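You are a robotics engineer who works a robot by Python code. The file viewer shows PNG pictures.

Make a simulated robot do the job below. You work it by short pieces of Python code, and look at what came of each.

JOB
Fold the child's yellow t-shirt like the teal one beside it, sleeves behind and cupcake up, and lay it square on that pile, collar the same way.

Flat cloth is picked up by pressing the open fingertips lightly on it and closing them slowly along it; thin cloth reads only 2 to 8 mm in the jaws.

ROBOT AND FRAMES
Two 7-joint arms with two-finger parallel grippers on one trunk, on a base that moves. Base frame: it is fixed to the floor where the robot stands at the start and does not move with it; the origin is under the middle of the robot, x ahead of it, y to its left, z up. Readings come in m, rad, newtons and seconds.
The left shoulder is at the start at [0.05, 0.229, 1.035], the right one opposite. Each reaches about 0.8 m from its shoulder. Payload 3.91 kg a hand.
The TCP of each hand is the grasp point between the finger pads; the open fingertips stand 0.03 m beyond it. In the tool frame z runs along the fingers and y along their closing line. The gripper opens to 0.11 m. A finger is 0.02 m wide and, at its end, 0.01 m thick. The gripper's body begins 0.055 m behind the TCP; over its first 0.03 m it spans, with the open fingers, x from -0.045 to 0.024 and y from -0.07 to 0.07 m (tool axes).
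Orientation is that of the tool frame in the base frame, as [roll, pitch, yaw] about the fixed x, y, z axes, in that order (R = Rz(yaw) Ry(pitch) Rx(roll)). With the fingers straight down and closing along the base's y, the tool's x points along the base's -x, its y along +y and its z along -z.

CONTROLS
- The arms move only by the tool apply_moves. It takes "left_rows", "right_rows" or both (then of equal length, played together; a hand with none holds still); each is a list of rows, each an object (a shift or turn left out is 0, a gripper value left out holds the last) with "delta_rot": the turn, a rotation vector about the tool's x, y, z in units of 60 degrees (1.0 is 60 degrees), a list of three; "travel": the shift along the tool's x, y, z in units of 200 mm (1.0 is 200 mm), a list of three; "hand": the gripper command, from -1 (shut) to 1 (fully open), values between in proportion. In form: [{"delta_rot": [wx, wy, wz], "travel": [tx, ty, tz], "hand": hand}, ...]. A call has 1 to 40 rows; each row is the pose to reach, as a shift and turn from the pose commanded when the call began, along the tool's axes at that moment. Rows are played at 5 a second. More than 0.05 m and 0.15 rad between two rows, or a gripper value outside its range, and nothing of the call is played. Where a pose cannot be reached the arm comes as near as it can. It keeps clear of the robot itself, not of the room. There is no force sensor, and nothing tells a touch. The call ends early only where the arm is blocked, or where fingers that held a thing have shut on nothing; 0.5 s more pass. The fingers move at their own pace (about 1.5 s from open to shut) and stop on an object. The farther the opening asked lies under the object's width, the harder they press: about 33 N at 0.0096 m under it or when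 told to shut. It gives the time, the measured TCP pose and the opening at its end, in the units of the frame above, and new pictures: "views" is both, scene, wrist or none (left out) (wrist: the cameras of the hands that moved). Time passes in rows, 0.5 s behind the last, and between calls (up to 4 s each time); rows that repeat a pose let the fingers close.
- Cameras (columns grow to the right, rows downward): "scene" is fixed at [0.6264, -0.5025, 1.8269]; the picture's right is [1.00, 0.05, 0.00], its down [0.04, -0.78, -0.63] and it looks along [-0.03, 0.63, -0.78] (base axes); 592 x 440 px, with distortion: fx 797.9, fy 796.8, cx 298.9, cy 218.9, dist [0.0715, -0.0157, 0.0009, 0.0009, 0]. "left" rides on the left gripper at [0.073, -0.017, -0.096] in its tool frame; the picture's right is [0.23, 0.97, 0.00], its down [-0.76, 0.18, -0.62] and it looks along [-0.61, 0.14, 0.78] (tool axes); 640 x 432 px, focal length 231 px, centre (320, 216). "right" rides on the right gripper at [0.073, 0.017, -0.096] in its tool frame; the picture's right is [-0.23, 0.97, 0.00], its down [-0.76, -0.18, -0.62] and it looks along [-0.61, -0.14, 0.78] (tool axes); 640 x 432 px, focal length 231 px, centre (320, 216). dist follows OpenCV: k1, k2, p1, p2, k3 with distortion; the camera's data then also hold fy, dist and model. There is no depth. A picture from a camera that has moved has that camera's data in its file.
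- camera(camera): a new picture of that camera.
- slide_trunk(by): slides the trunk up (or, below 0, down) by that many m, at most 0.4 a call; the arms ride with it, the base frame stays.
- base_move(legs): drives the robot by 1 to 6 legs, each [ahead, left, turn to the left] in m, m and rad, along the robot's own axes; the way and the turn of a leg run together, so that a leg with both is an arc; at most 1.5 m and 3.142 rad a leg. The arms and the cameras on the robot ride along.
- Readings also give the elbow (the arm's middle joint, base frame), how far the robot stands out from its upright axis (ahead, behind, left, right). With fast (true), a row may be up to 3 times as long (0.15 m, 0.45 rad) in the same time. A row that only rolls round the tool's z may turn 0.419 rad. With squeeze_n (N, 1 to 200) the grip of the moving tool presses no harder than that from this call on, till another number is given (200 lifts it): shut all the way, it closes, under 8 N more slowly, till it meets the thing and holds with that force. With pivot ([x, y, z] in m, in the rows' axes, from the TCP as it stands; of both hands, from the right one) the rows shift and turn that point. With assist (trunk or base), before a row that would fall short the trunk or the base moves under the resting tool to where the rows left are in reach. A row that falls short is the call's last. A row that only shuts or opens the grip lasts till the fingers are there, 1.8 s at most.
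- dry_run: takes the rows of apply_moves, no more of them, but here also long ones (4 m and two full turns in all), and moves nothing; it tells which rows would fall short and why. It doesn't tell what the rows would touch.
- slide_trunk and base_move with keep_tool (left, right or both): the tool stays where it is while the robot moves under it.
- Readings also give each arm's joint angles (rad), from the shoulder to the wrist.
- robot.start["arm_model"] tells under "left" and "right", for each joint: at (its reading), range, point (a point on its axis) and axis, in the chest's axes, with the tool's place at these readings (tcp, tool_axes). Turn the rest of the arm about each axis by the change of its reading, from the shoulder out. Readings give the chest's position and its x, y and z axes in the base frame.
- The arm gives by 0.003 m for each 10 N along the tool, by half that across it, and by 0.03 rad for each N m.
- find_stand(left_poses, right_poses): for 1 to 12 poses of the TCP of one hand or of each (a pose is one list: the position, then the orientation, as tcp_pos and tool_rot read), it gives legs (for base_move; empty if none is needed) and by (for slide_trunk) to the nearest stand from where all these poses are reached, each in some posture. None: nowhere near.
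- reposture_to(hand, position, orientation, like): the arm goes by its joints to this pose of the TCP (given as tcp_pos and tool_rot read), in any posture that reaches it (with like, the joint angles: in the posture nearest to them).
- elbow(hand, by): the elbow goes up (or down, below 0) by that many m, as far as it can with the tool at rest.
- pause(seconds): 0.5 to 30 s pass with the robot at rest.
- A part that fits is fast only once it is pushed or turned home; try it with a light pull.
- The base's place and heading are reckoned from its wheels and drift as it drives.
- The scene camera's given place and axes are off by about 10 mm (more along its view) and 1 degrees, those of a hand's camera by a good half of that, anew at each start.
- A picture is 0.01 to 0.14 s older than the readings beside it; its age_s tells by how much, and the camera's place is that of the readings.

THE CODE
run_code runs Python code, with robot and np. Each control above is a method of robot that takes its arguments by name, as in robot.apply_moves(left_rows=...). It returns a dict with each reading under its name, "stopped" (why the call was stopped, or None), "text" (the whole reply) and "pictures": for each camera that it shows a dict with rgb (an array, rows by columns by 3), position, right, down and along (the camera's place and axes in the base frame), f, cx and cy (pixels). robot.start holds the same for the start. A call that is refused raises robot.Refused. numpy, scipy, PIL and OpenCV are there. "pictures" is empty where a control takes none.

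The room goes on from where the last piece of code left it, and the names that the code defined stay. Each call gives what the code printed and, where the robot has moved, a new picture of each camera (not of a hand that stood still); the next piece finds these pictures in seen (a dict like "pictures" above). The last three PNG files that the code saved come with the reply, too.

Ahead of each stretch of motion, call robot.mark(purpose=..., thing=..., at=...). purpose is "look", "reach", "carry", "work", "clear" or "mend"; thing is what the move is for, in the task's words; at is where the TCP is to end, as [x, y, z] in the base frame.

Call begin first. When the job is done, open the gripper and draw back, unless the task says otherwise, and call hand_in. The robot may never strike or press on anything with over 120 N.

Request:
begin()

```text
The code runs in /workdir/runs/start0.
clock: 0.0
left_tcp_pos: [0.4307, 0.2869, 1.0847]
left_tool_rot: [3.14, -0.001, 3.141]
left_gripper_width: 0.11
left_joint angles: [-0.553, 2.335, 0.904, 1.6, 2.213, -1.714, 0.607]
left_elbow: [0.179, 0.4422, 1.2211]
right_tcp_pos: [0.4076, -0.0853, 1.0945]
right_tool_rot: [3.135, -0.002, -3.14]
right_gripper_width: 0.11
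right_joint angles: [2.203, 0.456, -1.602, 1.574, -0.99, 1.799, -1.962]
right_elbow: [0.2819, -0.3471, 1.2038]
trunk travel left (down, up): [-0.255, 0.248]
robot x, y, heading: [0.0027, 0.001, -0.003]
stands out: [0.48, 0.3, 0.52, 0.41]
chest position: [-0.0, 0.0001, 1.035]
chest axes: [[1.0, 0.0, 0.0], [0.0, 1.0, 0.0], [0.0, 0.0, 1.0]]
at 0 s; pictures: scene, right, left
```

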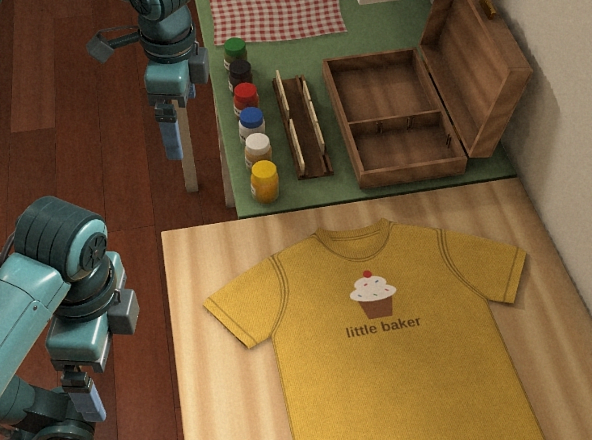

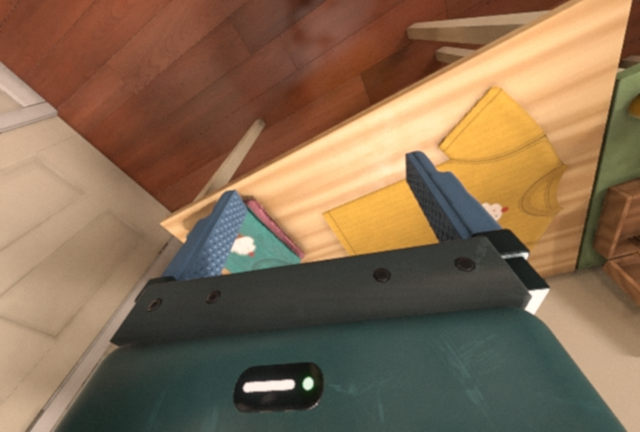

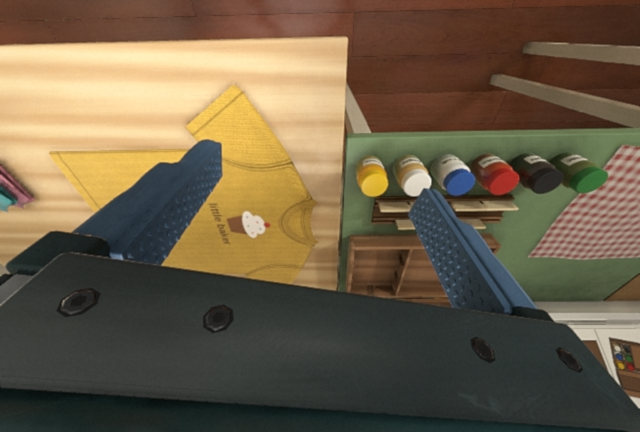

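```python
import json
s=robot.start
for k,v in s.items():
    if k not in('pictures','text'): print(k,v)
for k,p in s['pictures'].items():
    print(k,{a:(b if a!='rgb' else b.shape) for a,b in p.items()})
from PIL import Image
for k,p in s['pictures'].items():
    im=Image.fromarray(p['rgb']); im.resize((im.width*2,im.height*2),Image.LANCZOS).save(f'{k}0.png')
```

```text
stopped None
clock 0.0
left_tcp_pos [0.4307, 0.2869, 1.0847]
left_tool_rot [3.14, -0.001, 3.141]
left_gripper_width 0.11
left_joint angles [-0.553, 2.335, 0.904, 1.6, 2.213, -1.714, 0.607]
left_elbow [0.179, 0.4422, 1.2211]
right_tcp_pos [0.4076, -0.0853, 1.0945]
right_tool_rot [3.135, -0.002, -3.14]
right_gripper_width 0.11
right_joint angles [2.203, 0.456, -1.602, 1.574, -0.99, 1.799, -1.962]
right_elbow [0.2819, -0.3471, 1.2038]
trunk travel left (down, up) [-0.255, 0.248]
robot x, y, heading [0.0027, 0.001, -0.003]
stands out [0.48, 0.3, 0.52, 0.41]
chest position [-0.0, 0.0001, 1.035]
chest axes [[1.0, 0.0, 0.0], [0.0, 1.0, 0.0], [0.0, 0.0, 1.0]]
arm_model {'left': {'at': [-0.55344, 2.3349, 0.90356, 1.60012, 2.21308, -1.71391, 0.60685], 'range': [[-1.15192, 2.96706], [-0.40143, 2.56563], [-2.56563, 2.56563], [0.03491, 2.51327], [-2.86234, 2.86234], [-2.00713, 2.00713], [-3.00197, 3.00197]], 'point': [[0.05, 0.1646, 0.0], [0.05, 0.229, 0.0], [0.0838, 0.2961, 0.0547], [0.1792, 0.4419, 0.1856], [0.2651, 0.4019, 0.2109], [0.431, 0.2867, 0.2395], [0.4309, 0.2868, 0.1845]], 'axis': [[0.0, -1.0, 0.0], [0.8508, 0.0, -0.5256], [-0.3636, -0.722, -0.5887], [0.4336, 0.4281, -0.7929], [-0.8135, 0.5644, -0.14], [-0.5701, -0.8216, 0.0002], [0.0022, -0.0013, 1.0]], 'slides': [False, False, False, False, False, False, False], 'tcp': [0.4306, 0.287, 0.0495], 'tool_axes': [[-1.0, -0.0002, 0.0022], [-0.0002, 1.0, 0.0013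], [-0.0022, 0.0013, -1.0]]}, 'right': {'at': [2.20261, 0.45553, -1.60186, 1.57411, -0.98925, 1.80031, -1.96245], 'range': [[-1.15192, 2.96706], [-0.40143, 2.56563], [-2.56563, 2.56563], [0.03491, 2.51327], [-2.86234, 2.86234], [-2.00713, 2.00713], [-3.00197, 3.00197]], 'point': [[0.05, -0.1646, 0.0], [0.05, -0.229, 0.0], [0.1174, -0.2699, 0.0493], [0.2821, -0.3474, 0.1691], [0.3322, -0.2699, 0.2021], [0.4079, -0.0865, 0.2496], [0.4078, -0.0861, 0.1946]], 'axis': [[0.0, -1.0, 0.0], [0.5906, 0.0, -0.8069], [0.7246, -0.44, 0.5304], [-0.5793, 0.028, 0.8146], [0.3709, 0.899, 0.2329], [-0.9248, 0.3806, 0.0037], [-0.0013, 0.0066, -1.0]], 'slides': [False, False, False, False, False, False, False], 'tcp': [0.4076, -0.0852, 0.0596], 'tool_axes': [[-1.0, -0.0013, 0.0013], [-0.0013, 1.0, 0.0066], [-0.0013, 0.0066, -1.0]]}}
scene {'position': array([ 0.6264, -0.5025,  1.8269]), 'right': array([0.9989, 0.0476, 0.    ]), 'down': array([ 0.037 , -0.7755, -0.6303]), 'along': array([-0.03  ,  0.6296, -0.7763]), 'f': 797.9, 'cx': 298.9, 'cy': 218.9, 'fy': 796.8, 'dist': array([ 0.0715, -0.0157,  0.0009,  0.0009,  0.    ]), 'model': 'radial', 'age_s': 0.116, 'rgb': (440, 592, 3)}
right {'position': array([ 0.3354, -0.0696,  1.1897]), 'right': array([0.2264, 0.974 , 0.0058]), 'down': array([ 0.7634, -0.1812,  0.6201]), 'along': array([ 0.6051, -0.1359, -0.7845]), 'f': 231.3, 'cx': 320.0, 'cy': 216.0, 'age_s': 0.041, 'rgb': (432, 640, 3)}
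left {'position': array([0.3587, 0.2684, 1.1802]), 'right': array([-0.2267,  0.974 ,  0.0022]), 'down': array([0.7639, 0.1764, 0.6208]), 'along': array([ 0.6042,  0.1424, -0.784 ]), 'f': 231.3, 'cx': 320.0, 'cy': 216.0, 'age_s': 0.044, 'rgb': (432, 640, 3)}
at 0 s; pictures: scene0.png, right0.png, left0.png
```

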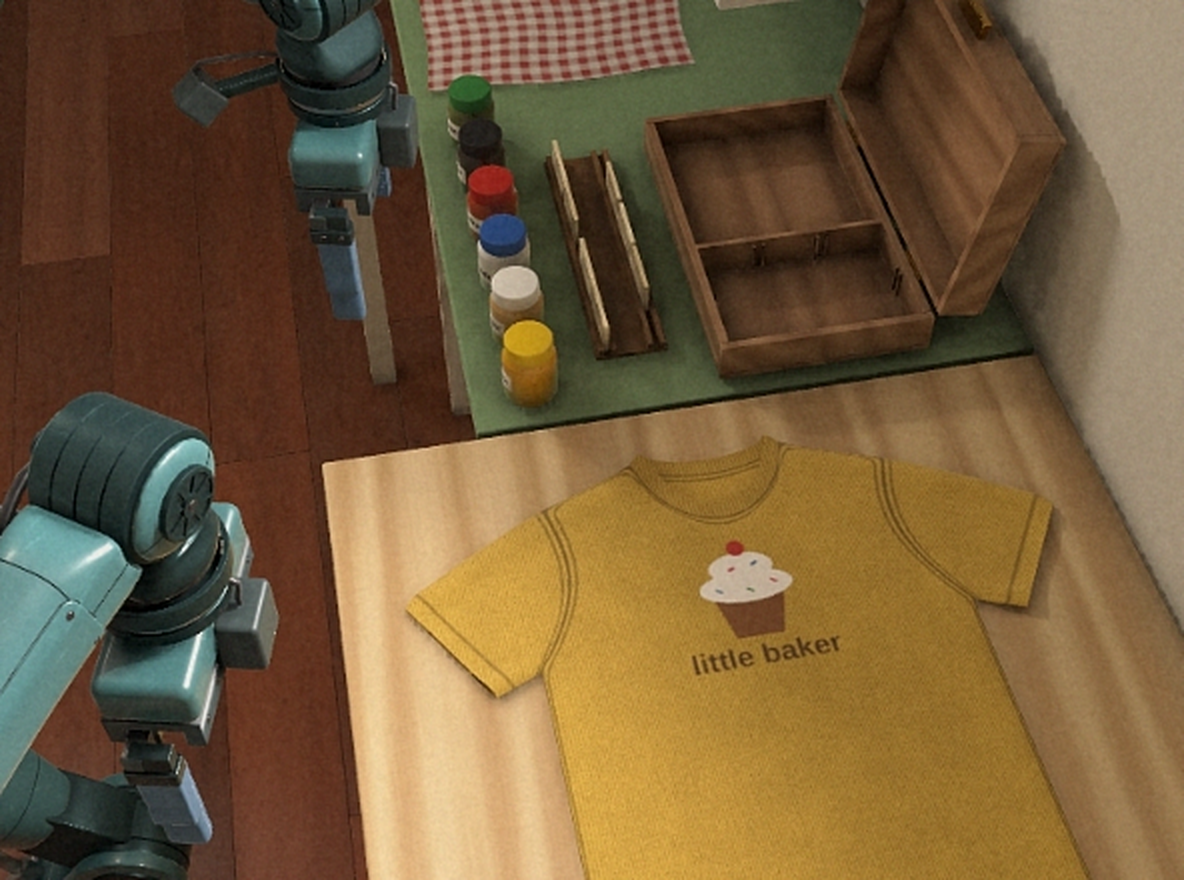

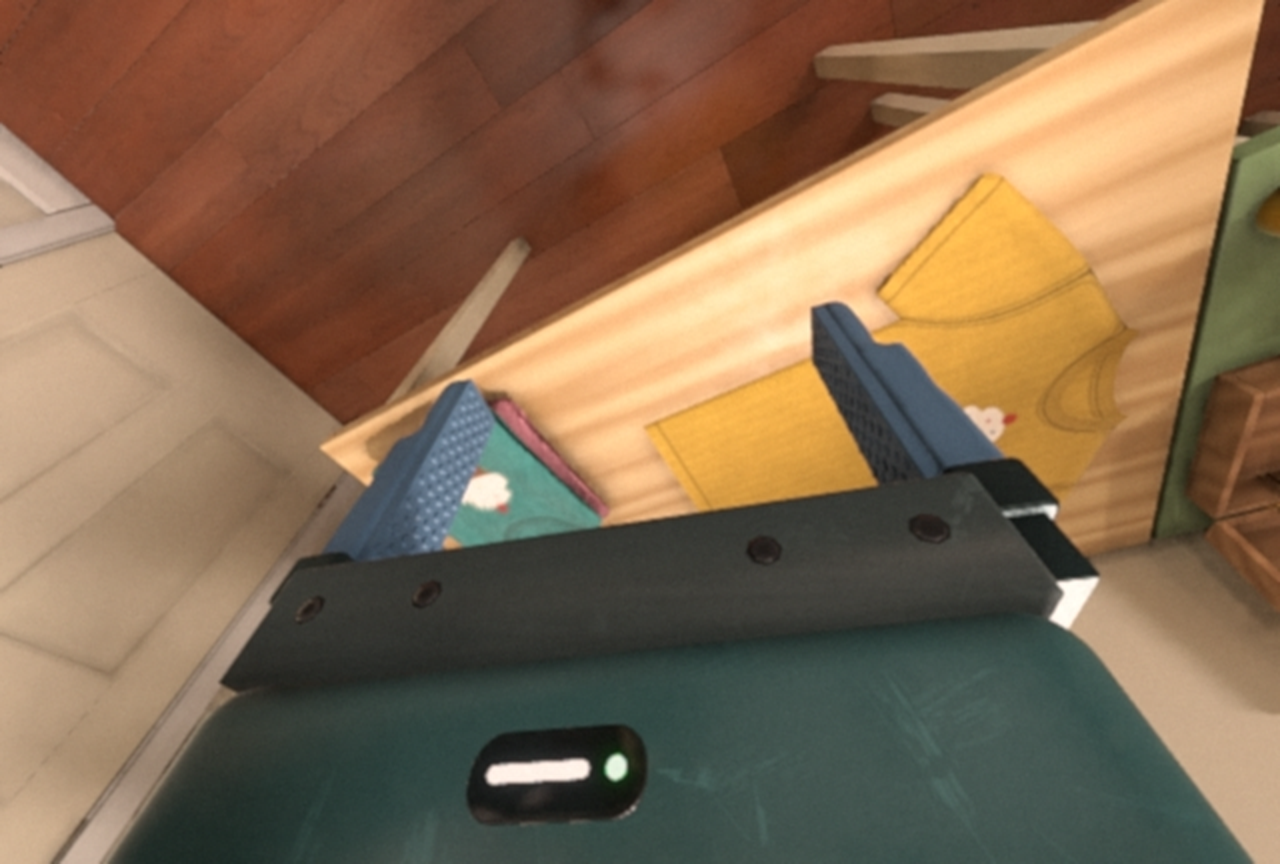

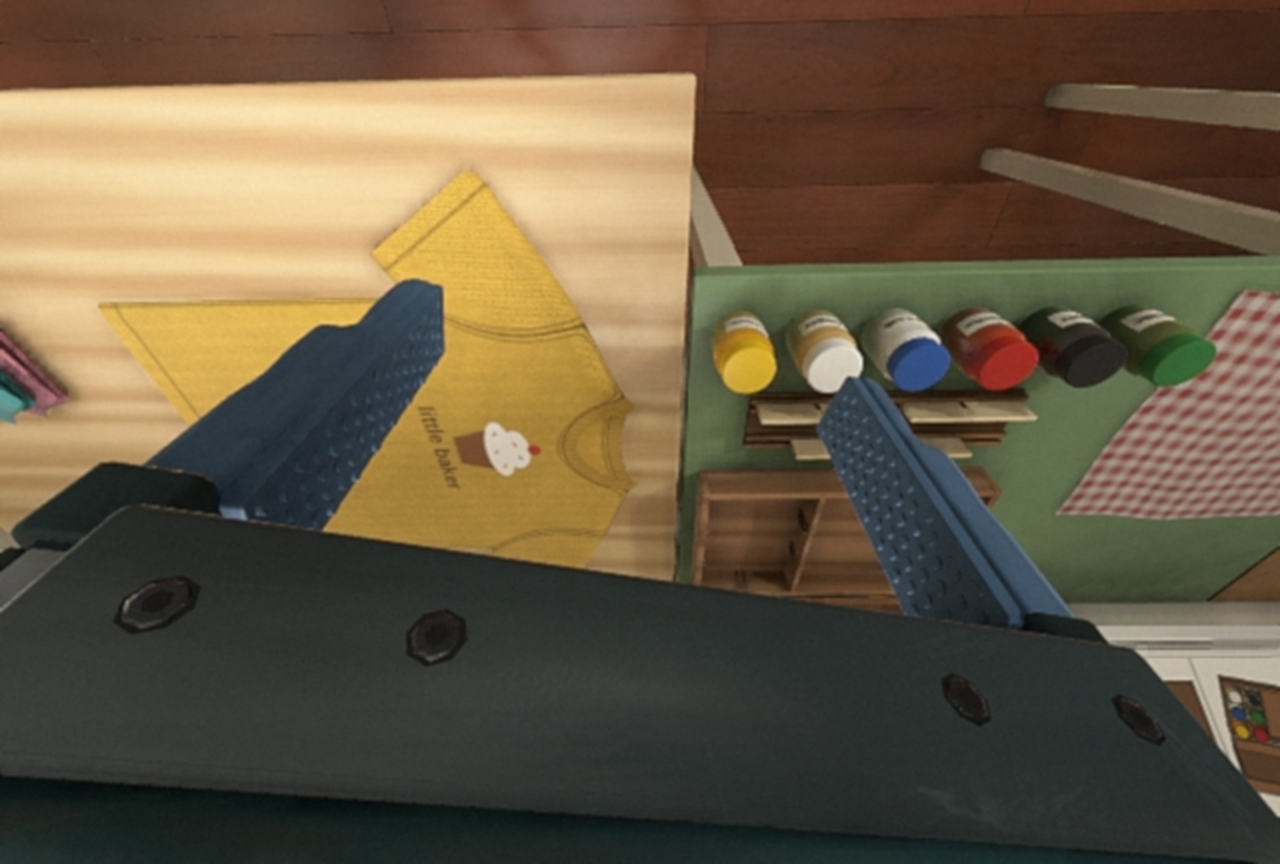

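```python
import cv2
from scipy.spatial.transform import Rotation as Rot
def K(p): return np.array([[p['f'],0,p['cx']],[0,p.get('fy',p['f']),p['cy']],[0,0,1.]])
def Rc(p): return np.array([p['right'],p['down'],p['along']]).T
def ray(p,uv):
    d=p.get('dist'); d=np.zeros(5) if d is None else np.array(d,float)
    x=cv2.undistortPoints(np.array([[uv]],float),K(p),d)[0,0]
    v=Rc(p)@np.array([x[0],x[1],1]); return np.array(p['position']),v/np.linalg.norm(v)
def onz(p,uv,z):
    o,v=ray(p,uv); return o+v*(z-o[2])/v[2]
def proj(p,X):
    X=np.atleast_2d(X).astype(float); Xc=(X-p['position'])@Rc(p)
    d=p.get('dist'); d=np.zeros(5) if d is None else np.array(d,float)
    uv=cv2.projectPoints(Xc,np.zeros(3),np.zeros(3),K(p),d)[0][:,0]
    uv[Xc[:,2]<=0.01]=-1e4
    return uv
def tri(obs):
    A=np.zeros((3,3));b=np.zeros(3)
    rs=[ray(p,uv) for p,uv in obs]
    for o,v in rs:
        M=np.eye(3)-np.outer(v,v);A+=M;b+=M@o
    X=np.linalg.solve(A,b)
    return X,[np.linalg.norm(np.cross(X-o,v)) for o,v in rs]
P0=robot.start['pictures'];S,Rr,L=P0['scene'],P0['right'],P0['left']
pts={'cherry':[(S,(367.5,274)),(Rr,(505,209.5)),(L,(267.5,225))],
'sleeveTop':[(S,(203,304)),(Rr,(497,87)),(L,(235,84))],
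'sleeveBot':[(S,(250,348)),(Rr,(439,147)),(L,(186,126))],
'corner':[(S,(161.5,232)),(L,(347,37))],
'hem':[(Rr,(323,213.5)),(L,(50,152))],
'collarN':[(S,(319,229)),(Rr,(567,166)),(L,(315,201))],
'collarF':[(S,(383,218)),(Rr,(563,208)),(L,(317,243))]}
np.set_printoptions(precision=4,suppress=True)
for k,o in pts.items():
    print(k,*tri(o))
    if len(o)==3: print('   LR',*tri(o[1:]))
```

```text
cherry [0.6992 0.2323 0.8041] [np.float64(0.009000992629049064), np.float64(0.009039828888380971), np.float64(0.0012038549618221604)]
   LR [0.6911 0.2336 0.8152] [np.float64(0.0025268216698739474), np.float64(0.0025268216698740536)]
sleeveTop [0.4483 0.1633 0.8044] [np.float64(0.008172282230029554), np.float64(0.010590945878323986), np.float64(0.006476977638359029)]
   LR [0.4458 0.1661 0.8156] [np.float64(0.006473150727921473), np.float64(0.006473150727921517)]
sleeveBot [0.5257 0.0889 0.8039] [np.float64(0.006517902904222988), np.float64(0.009407500420729145), np.float64(0.00595123349886552)]
   LR [0.5206 0.0924 0.815 ] [np.float64(0.00557472792139902), np.float64(0.005574727921398994)]
corner [0.3566 0.3071 0.7797] [np.float64(0.002248693144529353), np.float64(0.002248693144529405)]
hem [ 0.6099 -0.1255  0.821 ] [np.float64(0.003980987941766834), np.float64(0.003980987941766676)]
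collarN [0.619  0.3186 0.8023] [np.float64(0.007903575403989413), np.float64(0.008667425595172262), np.float64(0.0031897356615656065)]
   LR [0.6119 0.3173 0.8137] [np.float64(0.003636318120100507), np.float64(0.0036363181201004785)]
collarF [0.7242 0.3467 0.8056] [np.float64(0.009743792409374272), np.float64(0.008935849229006873), np.float64(0.0010389552215712239)]
   LR [0.7137 0.345  0.8183] [np.float64(0.0006050702227961532), np.float64(0.0006050702227962908)]
at 0 s; pictures: none, as the robot has not moved
```

```python
def ortho(p,z,x0=0.2,x1=1.2,y0=-0.8,y1=0.5,res=0.001,grid=0.1):
    # picture: up = +x, left = +y
    xs=np.arange(x1,x0,-res);ys=np.arange(y1,y0,-res)
    XX,YY=np.meshgrid(xs,ys,indexing='ij')
    Pw=np.stack([XX.ravel(),YY.ravel(),np.full(XX.size,z)],1)
    Xc=(Pw-p['position'])@Rc(p)
    x=Xc[:,0]/Xc[:,2];y=Xc[:,1]/Xc[:,2]
    d=p.get('dist')
    if d is not None:
        r2=x*x+y*y;k=1+d[0]*r2+d[1]*r2**2
        x,y=x*k+2*d[2]*x*y+d[3]*(r2+2*x*x),y*k+d[2]*(r2+2*y*y)+2*d[3]*x*y
    u=p['f']*x+p['cx'];v=p.get('fy',p['f'])*y+p['cy']
    u[Xc[:,2]<0.01]=-1e3
    im=cv2.remap(p['rgb'],u.reshape(XX.shape).astype(np.float32),v.reshape(XX.shape).astype(np.float32),cv2.INTER_CUBIC)
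    im=np.ascontiguousarray(im)
    if grid:
        ov=im.copy()
        for gx in np.arange(np.ceil(x0/grid)*grid,x1,grid):
            r=int(round((x1-gx)/res));cv2.line(ov,(0,r),(im.shape[1],r),(255,255,255),1)
        for gy in np.arange(np.ceil(y0/grid)*grid,y1,grid):
            c=int(round((y1-gy)/res));cv2.line(ov,(c,0),(c,im.shape[0]),(255,255,255),1)
        im=cv2.addWeighted(im,0.7,ov,0.3,0)
        for gx in np.arange(np.ceil(x0/grid)*grid,x1,grid):
            r=int(round((x1-gx)/res));cv2.putText(im,f'{gx:.2f}',(2,r-2),0,0.4,(0,255,255),1)
        for gy in np.arange(np.ceil(y0/grid)*grid,y1,grid):
            c=int(round((y1-gy)/res));cv2.putText(im,f'{gy:.2f}',(c+2,12),0,0.4,(0,255,255),1)
    return im
def save(im,n): Image.fromarray(im).save(n)
for k in P0: save(ortho(P0[k],0.805),f'o_{k}.png')
```

```text
at 0 s; pictures: o_scene.png, o_right.png, o_left.png
```

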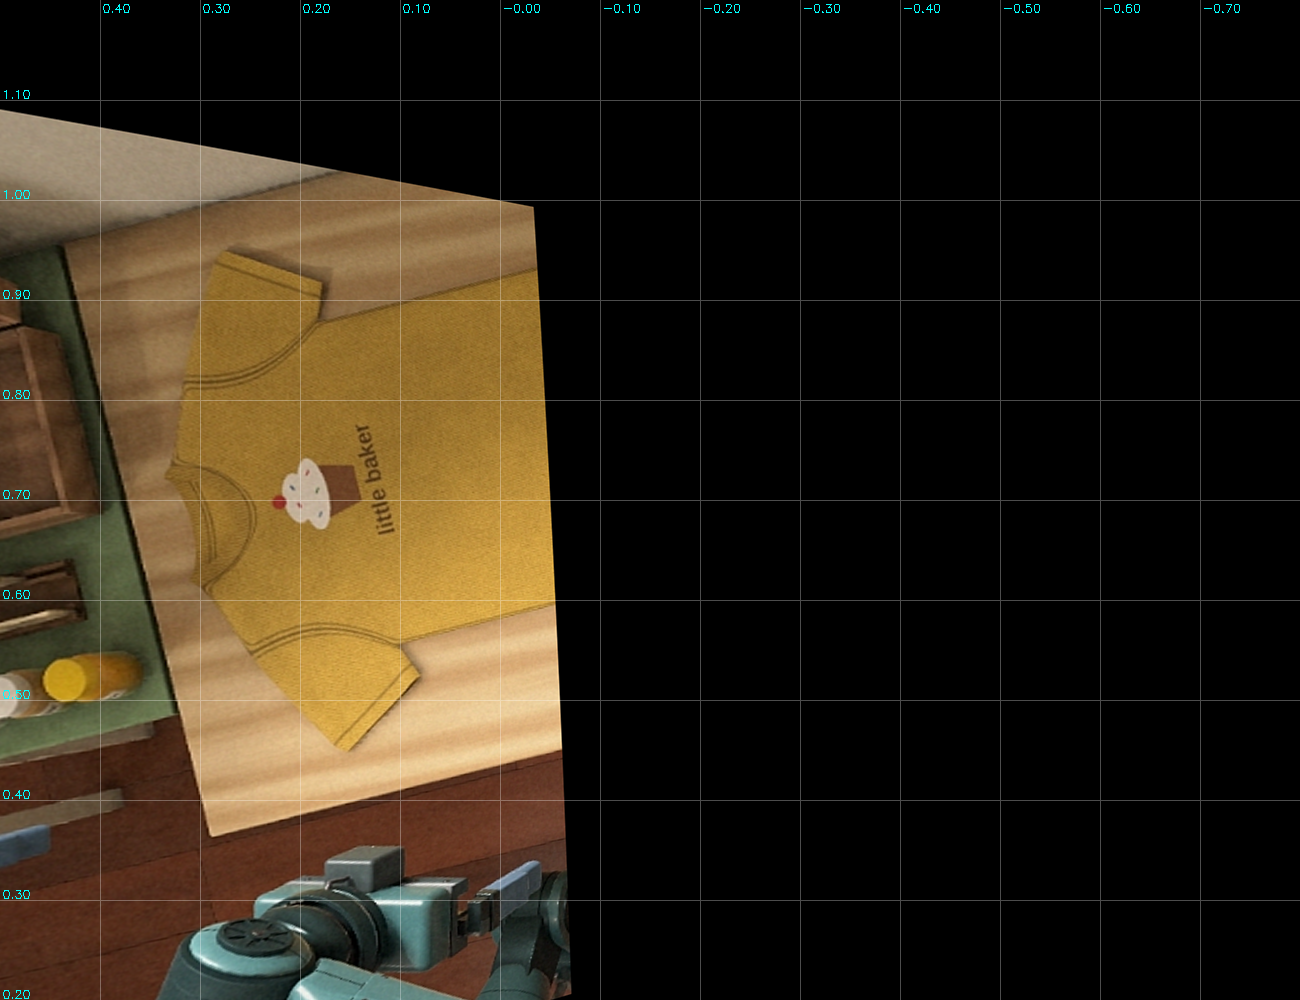

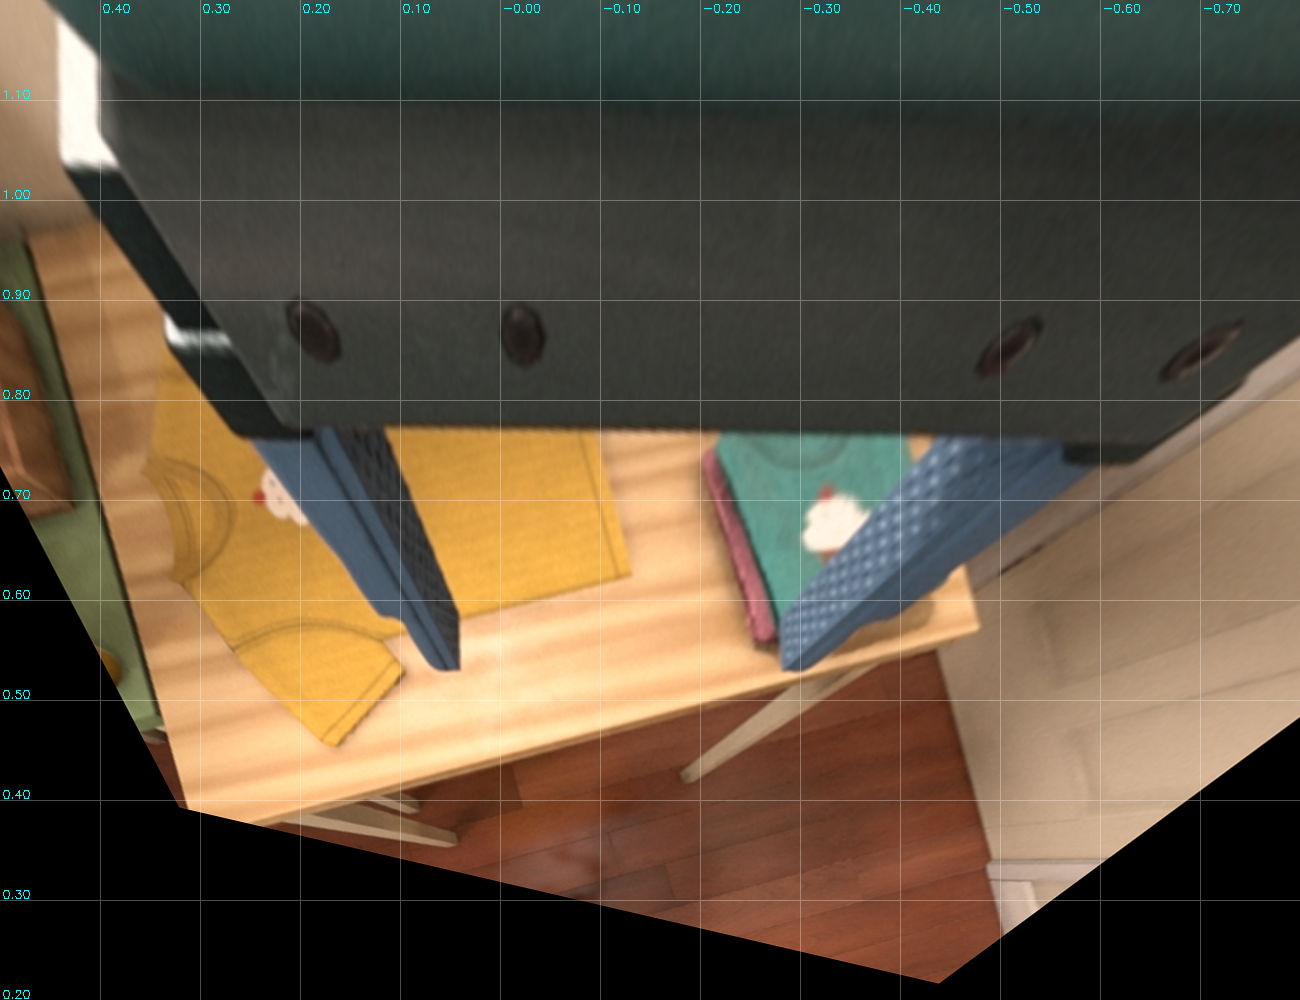

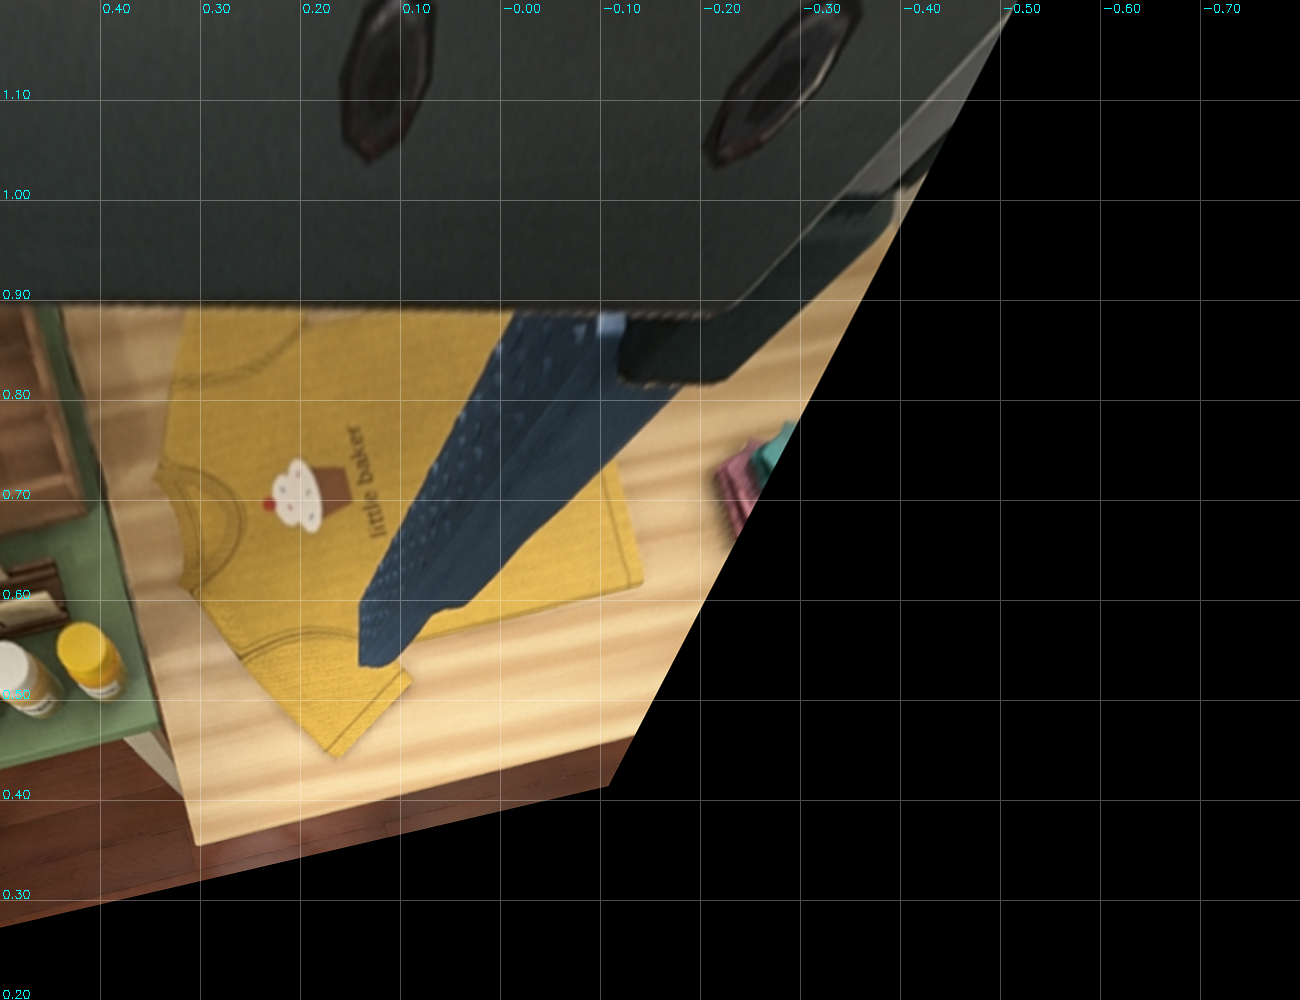

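```python
for n,p,uv in [('R1',Rr,(409,32)),('R2',Rr,(437,54)),('R3',Rr,(260,123)),('L1',L,(525,48)),('L2',L,(492,80)),('S1',S,(192,190)),('S2',S,(231,206))]:
    print(n,onz(p,uv,0))
print(proj(S,L['position']),proj(S,Rr['position']),proj(S,[robot.start['left_tcp_pos'],robot.start['right_tcp_pos']]))
print(proj(S,[[0.25,0,0.0],[0.25,0,0.3],[0.25,0.25,0.3],[0.2,0.25,0.1],[0.1,0.25,0.1]]))
for uv in [(0,0),(320,0),(640,0),(450,0)]: print(onz(Rr,uv,0),onz(Rr,uv,0.3),onz(L,uv,0),onz(L,uv,0.3))
im=S['rgb'][180:440,0:200].astype(float); im=(255*(im/255)**0.5).astype(np.uint8)
save(cv2.resize(im,None,fx=4,fy=4,interpolation=cv2.INTER_CUBIC),'a.png')
save(cv2.resize(Rr['rgb'][170:300,140:340],None,fx=6,fy=6,interpolation=cv2.INTER_CUBIC),'b.png')
```

```text
R1 [0.4146 0.2876 0.    ]
R2 [0.5164 0.4037 0.    ]
R3 [ 0.6105 -0.4324 -0.    ]
L1 [0.2136 1.1084 0.    ]
L2 [0.3448 1.0532 0.    ]
S1 [ 0.2262  1.0768 -0.    ]
S2 [ 0.3508  1.0192 -0.    ]
[[112.9622  57.8453]] [[ 18.9762 276.0876]] [[181.8835 106.7061]
 [108.6793 343.2734]]
[[135.643  565.7235]
 [110.9002 517.2295]
 [135.456  394.1256]
 [127.2186 434.0478]
 [ 83.2734 432.4205]]
[-0.0298 -1.2095  0.    ] [ 0.0623 -0.9221  0.3   ] [ 0.5353 -0.9144  0.    ] [ 0.4904 -0.6138  0.3   ]
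[ 0.2413 -0.0405  0.    ] [ 0.2651 -0.0479  0.3   ] [0.2642 0.2491 0.    ] [0.2882 0.254  0.3   ]
[0.5157 1.1423 0.    ] [0.4702 0.8367 0.3   ] [-0.008   1.4178  0.    ] [0.0852 1.1256 0.3   ]
[0.3524 0.4383 0.    ] [0.3481 0.3102 0.3   ] [0.1538 0.7232 0.    ] [0.2059 0.6076 0.3   ]
at 0 s; pictures: a.png, b.png
```

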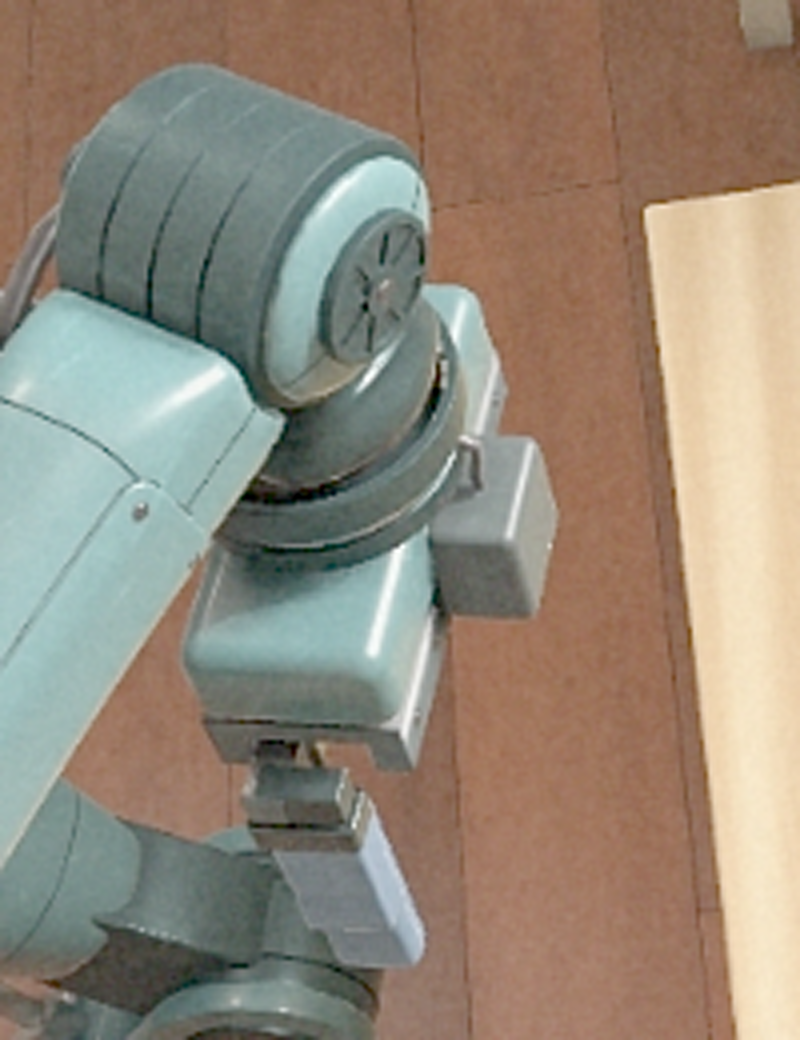

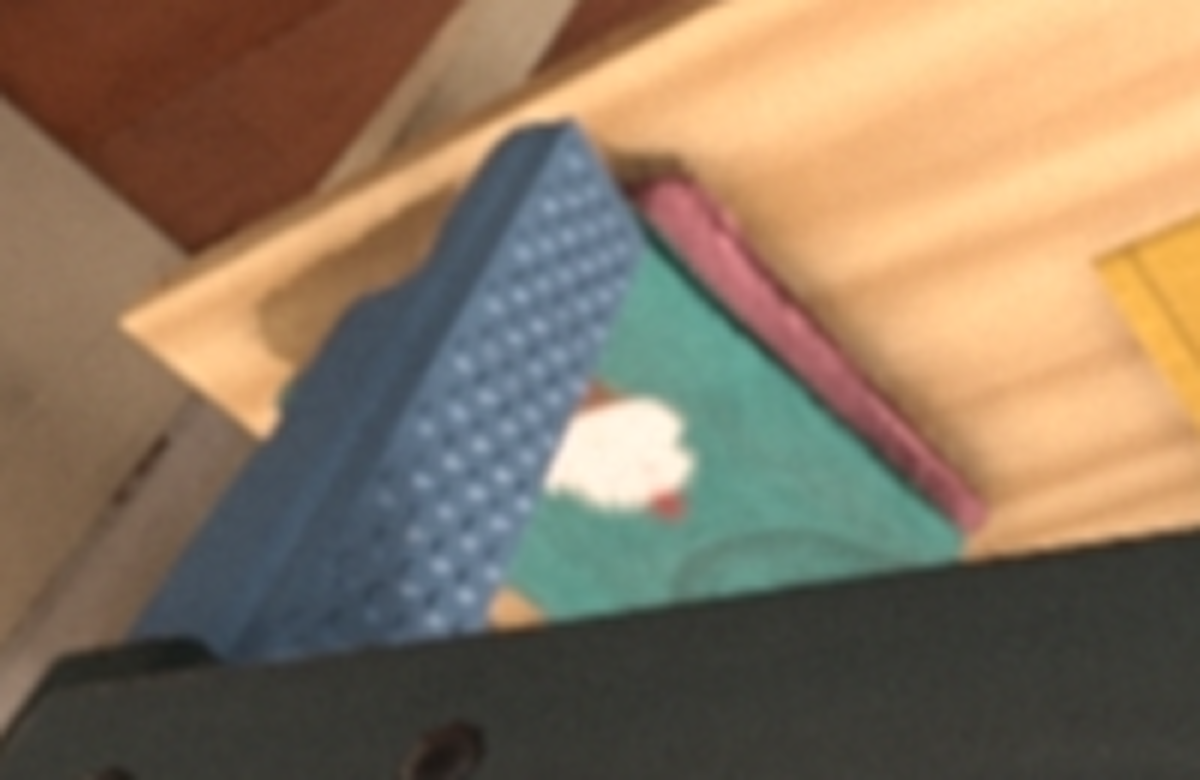

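```python
from scipy.spatial.transform import Slerp
from scipy.interpolate import CubicSpline, PchipInterpolator
def RofE(e): return Rot.from_euler('xyz',e).as_matrix()
def EofR(R): return Rot.from_matrix(R).as_euler('xyz')
def Rax(a,ang): return Rot.from_rotvec(np.array(a,float)/np.linalg.norm(a)*ang).as_matrix()
def Rdown(az): # fingers down, tool x (camera side) toward azimuth az
    x=np.array([np.cos(az),np.sin(az),0]);z=np.array([0,0,-1.]);return np.array([x,np.cross(z,x),z]).T
last=robot.start
cmd={h:dict(p=np.array(last[h+'_tcp_pos']),R=RofE(last[h+'_tool_rot']),w=0.11) for h in('left','right')}
def sync(r,hands=('left','right')):
    for h in hands:
        cmd[h]['p']=np.array(r[h+'_tcp_pos']);cmd[h]['R']=RofE(r[h+'_tool_rot'])
def mkrows(h,tr):
    p0,R0=cmd[h]['p'],cmd[h]['R'];rows=[]
    for p,R,w in tr:
        row={'travel':(R0.T@(p-p0)/0.2).tolist(),'delta_rot':(Rot.from_matrix(R0.T@R).as_rotvec()/(np.pi/3)).tolist()}
        if w is not None: row['hand']=float(np.clip(w/0.055-1,-1,1))
        rows.append(row)
    return rows
def ease(n,a=0.25):
    t=np.linspace(0,1,2001);v=np.minimum(1,np.minimum(t,1-t)/a+0.05);s=np.cumsum(v);s=(s-s[0])/(s[-1]-s[0])
    return np.interp(np.arange(1,n+1)/n,t,s)
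def path(h,wps,n,ts=None,a=0.25):
    ps=[cmd[h]['p']]+[np.array(w[0],float) for w in wps];Rs=[cmd[h]['R']]+[w[1] for w in wps]
    ws=[cmd[h]['w']]
    for w in wps: ws.append(ws[-1] if len(w)<3 or w[2] is None else w[2])
    if ts is None:
        d=[max(np.linalg.norm(ps[i+1]-ps[i]),Rot.from_matrix(Rs[i].T@Rs[i+1]).magnitude()/3,1e-4) for i in range(len(wps))]
        ts=np.r_[0,np.cumsum(d)]/sum(d)
    s=np.clip(ease(n,a),0,1)
    P=PchipInterpolator(ts,np.array(ps))(s);RR=Slerp(ts,Rot.from_matrix(np.array(Rs)))(np.clip(s,0,ts[-1])).as_matrix();W=np.interp(s,ts,ws)
    same=max(ws)-min(ws)<1e-6
    return [(P[i],RR[i],None if same else W[i]) for i in range(n)]
def steps(h,tr):
    ps=[cmd[h]['p']]+[t[0] for t in tr];Rs=[cmd[h]['R']]+[t[1] for t in tr]
    return round(max(np.linalg.norm(ps[i+1]-ps[i]) for i in range(len(tr))),4),round(max(Rot.from_matrix(Rs[i].T@Rs[i+1]).magnitude() for i in range(len(tr))),3)
def args(l,r):
    k={}
    if l is not None:k['left_rows']=mkrows('left',l)
    if r is not None:k['right_rows']=mkrows('right',r)
    return k
def dry(l=None,r=None):
    for h,t in(('left',l),('right',r)):
        if t is not None: print(h,len(t),steps(h,t))
    o=robot.dry_run(**args(l,r));print(o['text']);return o
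def report(o):
    print('stopped',o['stopped'],'clock',o['clock'],'chest',o['chest position'])
    for h in('left','right'):
        p=np.array(o[h+'_tcp_pos']);R=RofE(o[h+'_tool_rot'])
        print(h,p,'err mm',(p-cmd[h]['p'])*1000,'rot',Rot.from_matrix(R@cmd[h]['R'].T).as_rotvec(),'w',o[h+'_gripper_width'],'q',o[h+'_joint angles'],'elbow',o[h+'_elbow'])
def go(l=None,r=None,**kw):
    global last
    o=robot.apply_moves(**args(l,r),**kw);last=o
    for h,t in(('left',l),('right',r)):
        if t is not None:
            cmd[h]['p']=t[-1][0].copy();cmd[h]['R']=t[-1][1].copy()
            for x in t:
                if x[2] is not None: cmd[h]['w']=x[2]
    report(o)
    if o['stopped']: print(o['text'])
    return o
D=np.pi/180
l=path('left',[([0.47,0.30,1.10],Rdown(90*D),0.08)],15)
r=path('right',[([0.47,-0.10,1.10],Rdown(90*D),0.08)],15)
dry(l,r)
print(robot.find_stand(left_poses=[[0.76,0.325,0.835,*EofR(Rdown(103.7*D))]],right_poses=[[0.855,-0.06,0.835,*EofR(Rdown(103.7*D))]]))
```

```text
left 15 (np.float64(0.0038), 0.135)
right 15 (np.float64(0.0055), 0.135)
every row is in reach
{'stopped': None, 'text': 'legs: [[0.3, -0.075, 0.0], [0.0, 0.0, 0.262]]\nby: 0.0', 'legs': [[0.3, -0.075, 0.0], [0.0, 0.0, 0.262]], 'by': 0.0, 'pictures': {}}
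at 0 s; pictures: scene
```

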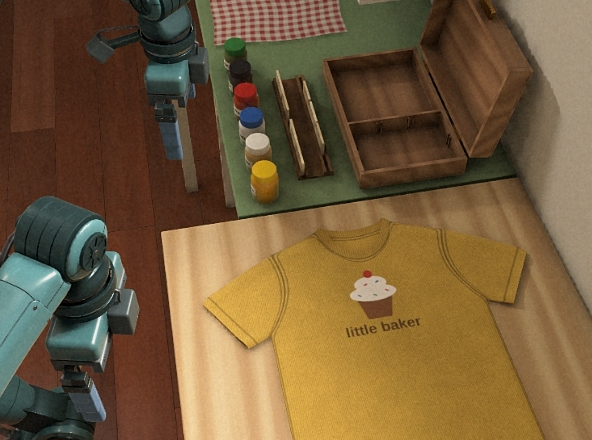

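```python
robot.mark(purpose="reach",thing="yellow t-shirt",at=[0.47,0.30,1.10])
l=path('left',[([0.47,0.30,1.10],Rdown(90*D),0.046)],15)
r=path('right',[([0.47,-0.12,1.10],Rdown(90*D),0.046)],15)
o=go(l,r,views='both');P1=o['pictures']
```

```text
stopped None clock 3.5 chest [-0.0, 0.0001, 1.0349]
left [0.4699 0.2997 1.0996] err mm [-0.1 -0.3 -0.4] rot [-0.004   0.0056 -0.0018] w 0.047 q [-0.757, 2.365, 1.136, 1.375, 2.093, -1.847, -1.028] elbow [0.217, 0.4331, 1.199]
right [ 0.4696 -0.1199  1.0999] err mm [-0.4  0.1 -0.1] rot [ 0.002  -0.0004  0.0002] w 0.047 q [2.318, 0.41, -1.894, 1.342, -0.915, 1.735, -0.698] elbow [0.2691, -0.3348, 1.2281]
at 4 s; pictures: scene, right, left
```

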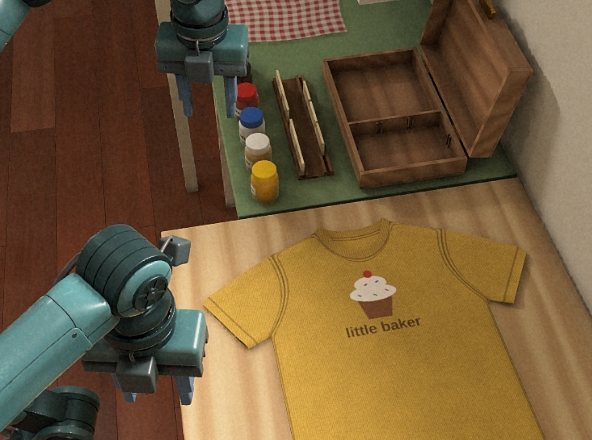

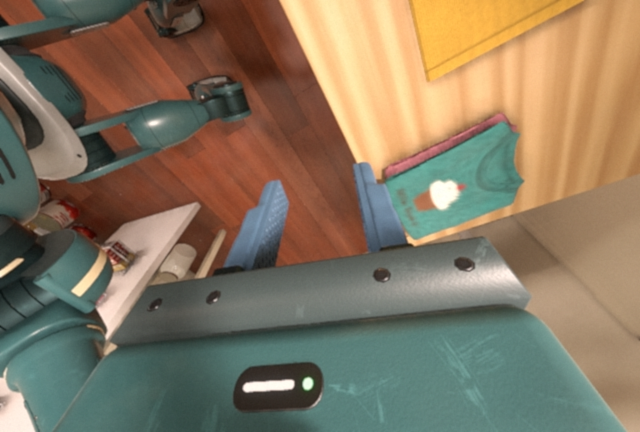

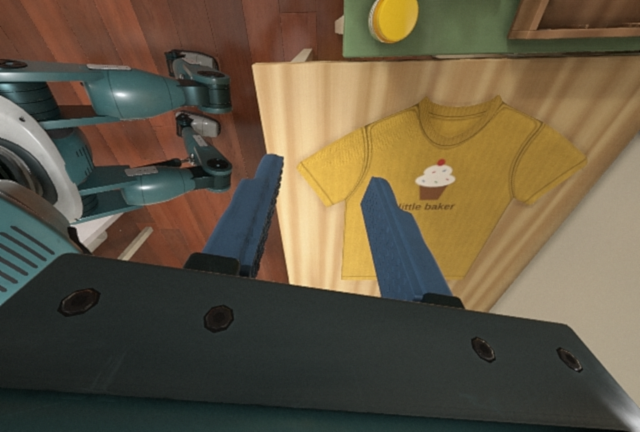

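```python
def zoom(p,x0,y0,x1,y1,k,name,gamma=1.0,ticks=10):
    im=p['rgb'][y0:y1,x0:x1].astype(float); im=(255*(im/255)**gamma).astype(np.uint8)
    im=cv2.resize(im,None,fx=k,fy=k,interpolation=cv2.INTER_CUBIC)
    for x in range((x0+ticks-1)//ticks*ticks,x1,ticks):
        c=int((x-x0+0.5)*k);cv2.line(im,(c,0),(c,6),(0,255,255),1)
        if x%(2*ticks)==0: cv2.putText(im,str(x),(c-10,18),0,0.4,(0,255,255),1)
    for y in range((y0+ticks-1)//ticks*ticks,y1,ticks):
        c=int((y-y0+0.5)*k);cv2.line(im,(0,c),(6,c),(0,255,255),1)
        if y%(2*ticks)==0: cv2.putText(im,str(y),(8,c+4),0,0.4,(0,255,255),1)
    save(im,name)
zoom(P1['right'],0,0,300,220,4,'a.png',0.7)
zoom(P1['left'],0,20,320,260,4,'b.png',0.7)
zoom(P1['right'],360,90,550,260,6,'c.png')
```

```text
at 4 s; pictures: a.png, b.png, c.png
```

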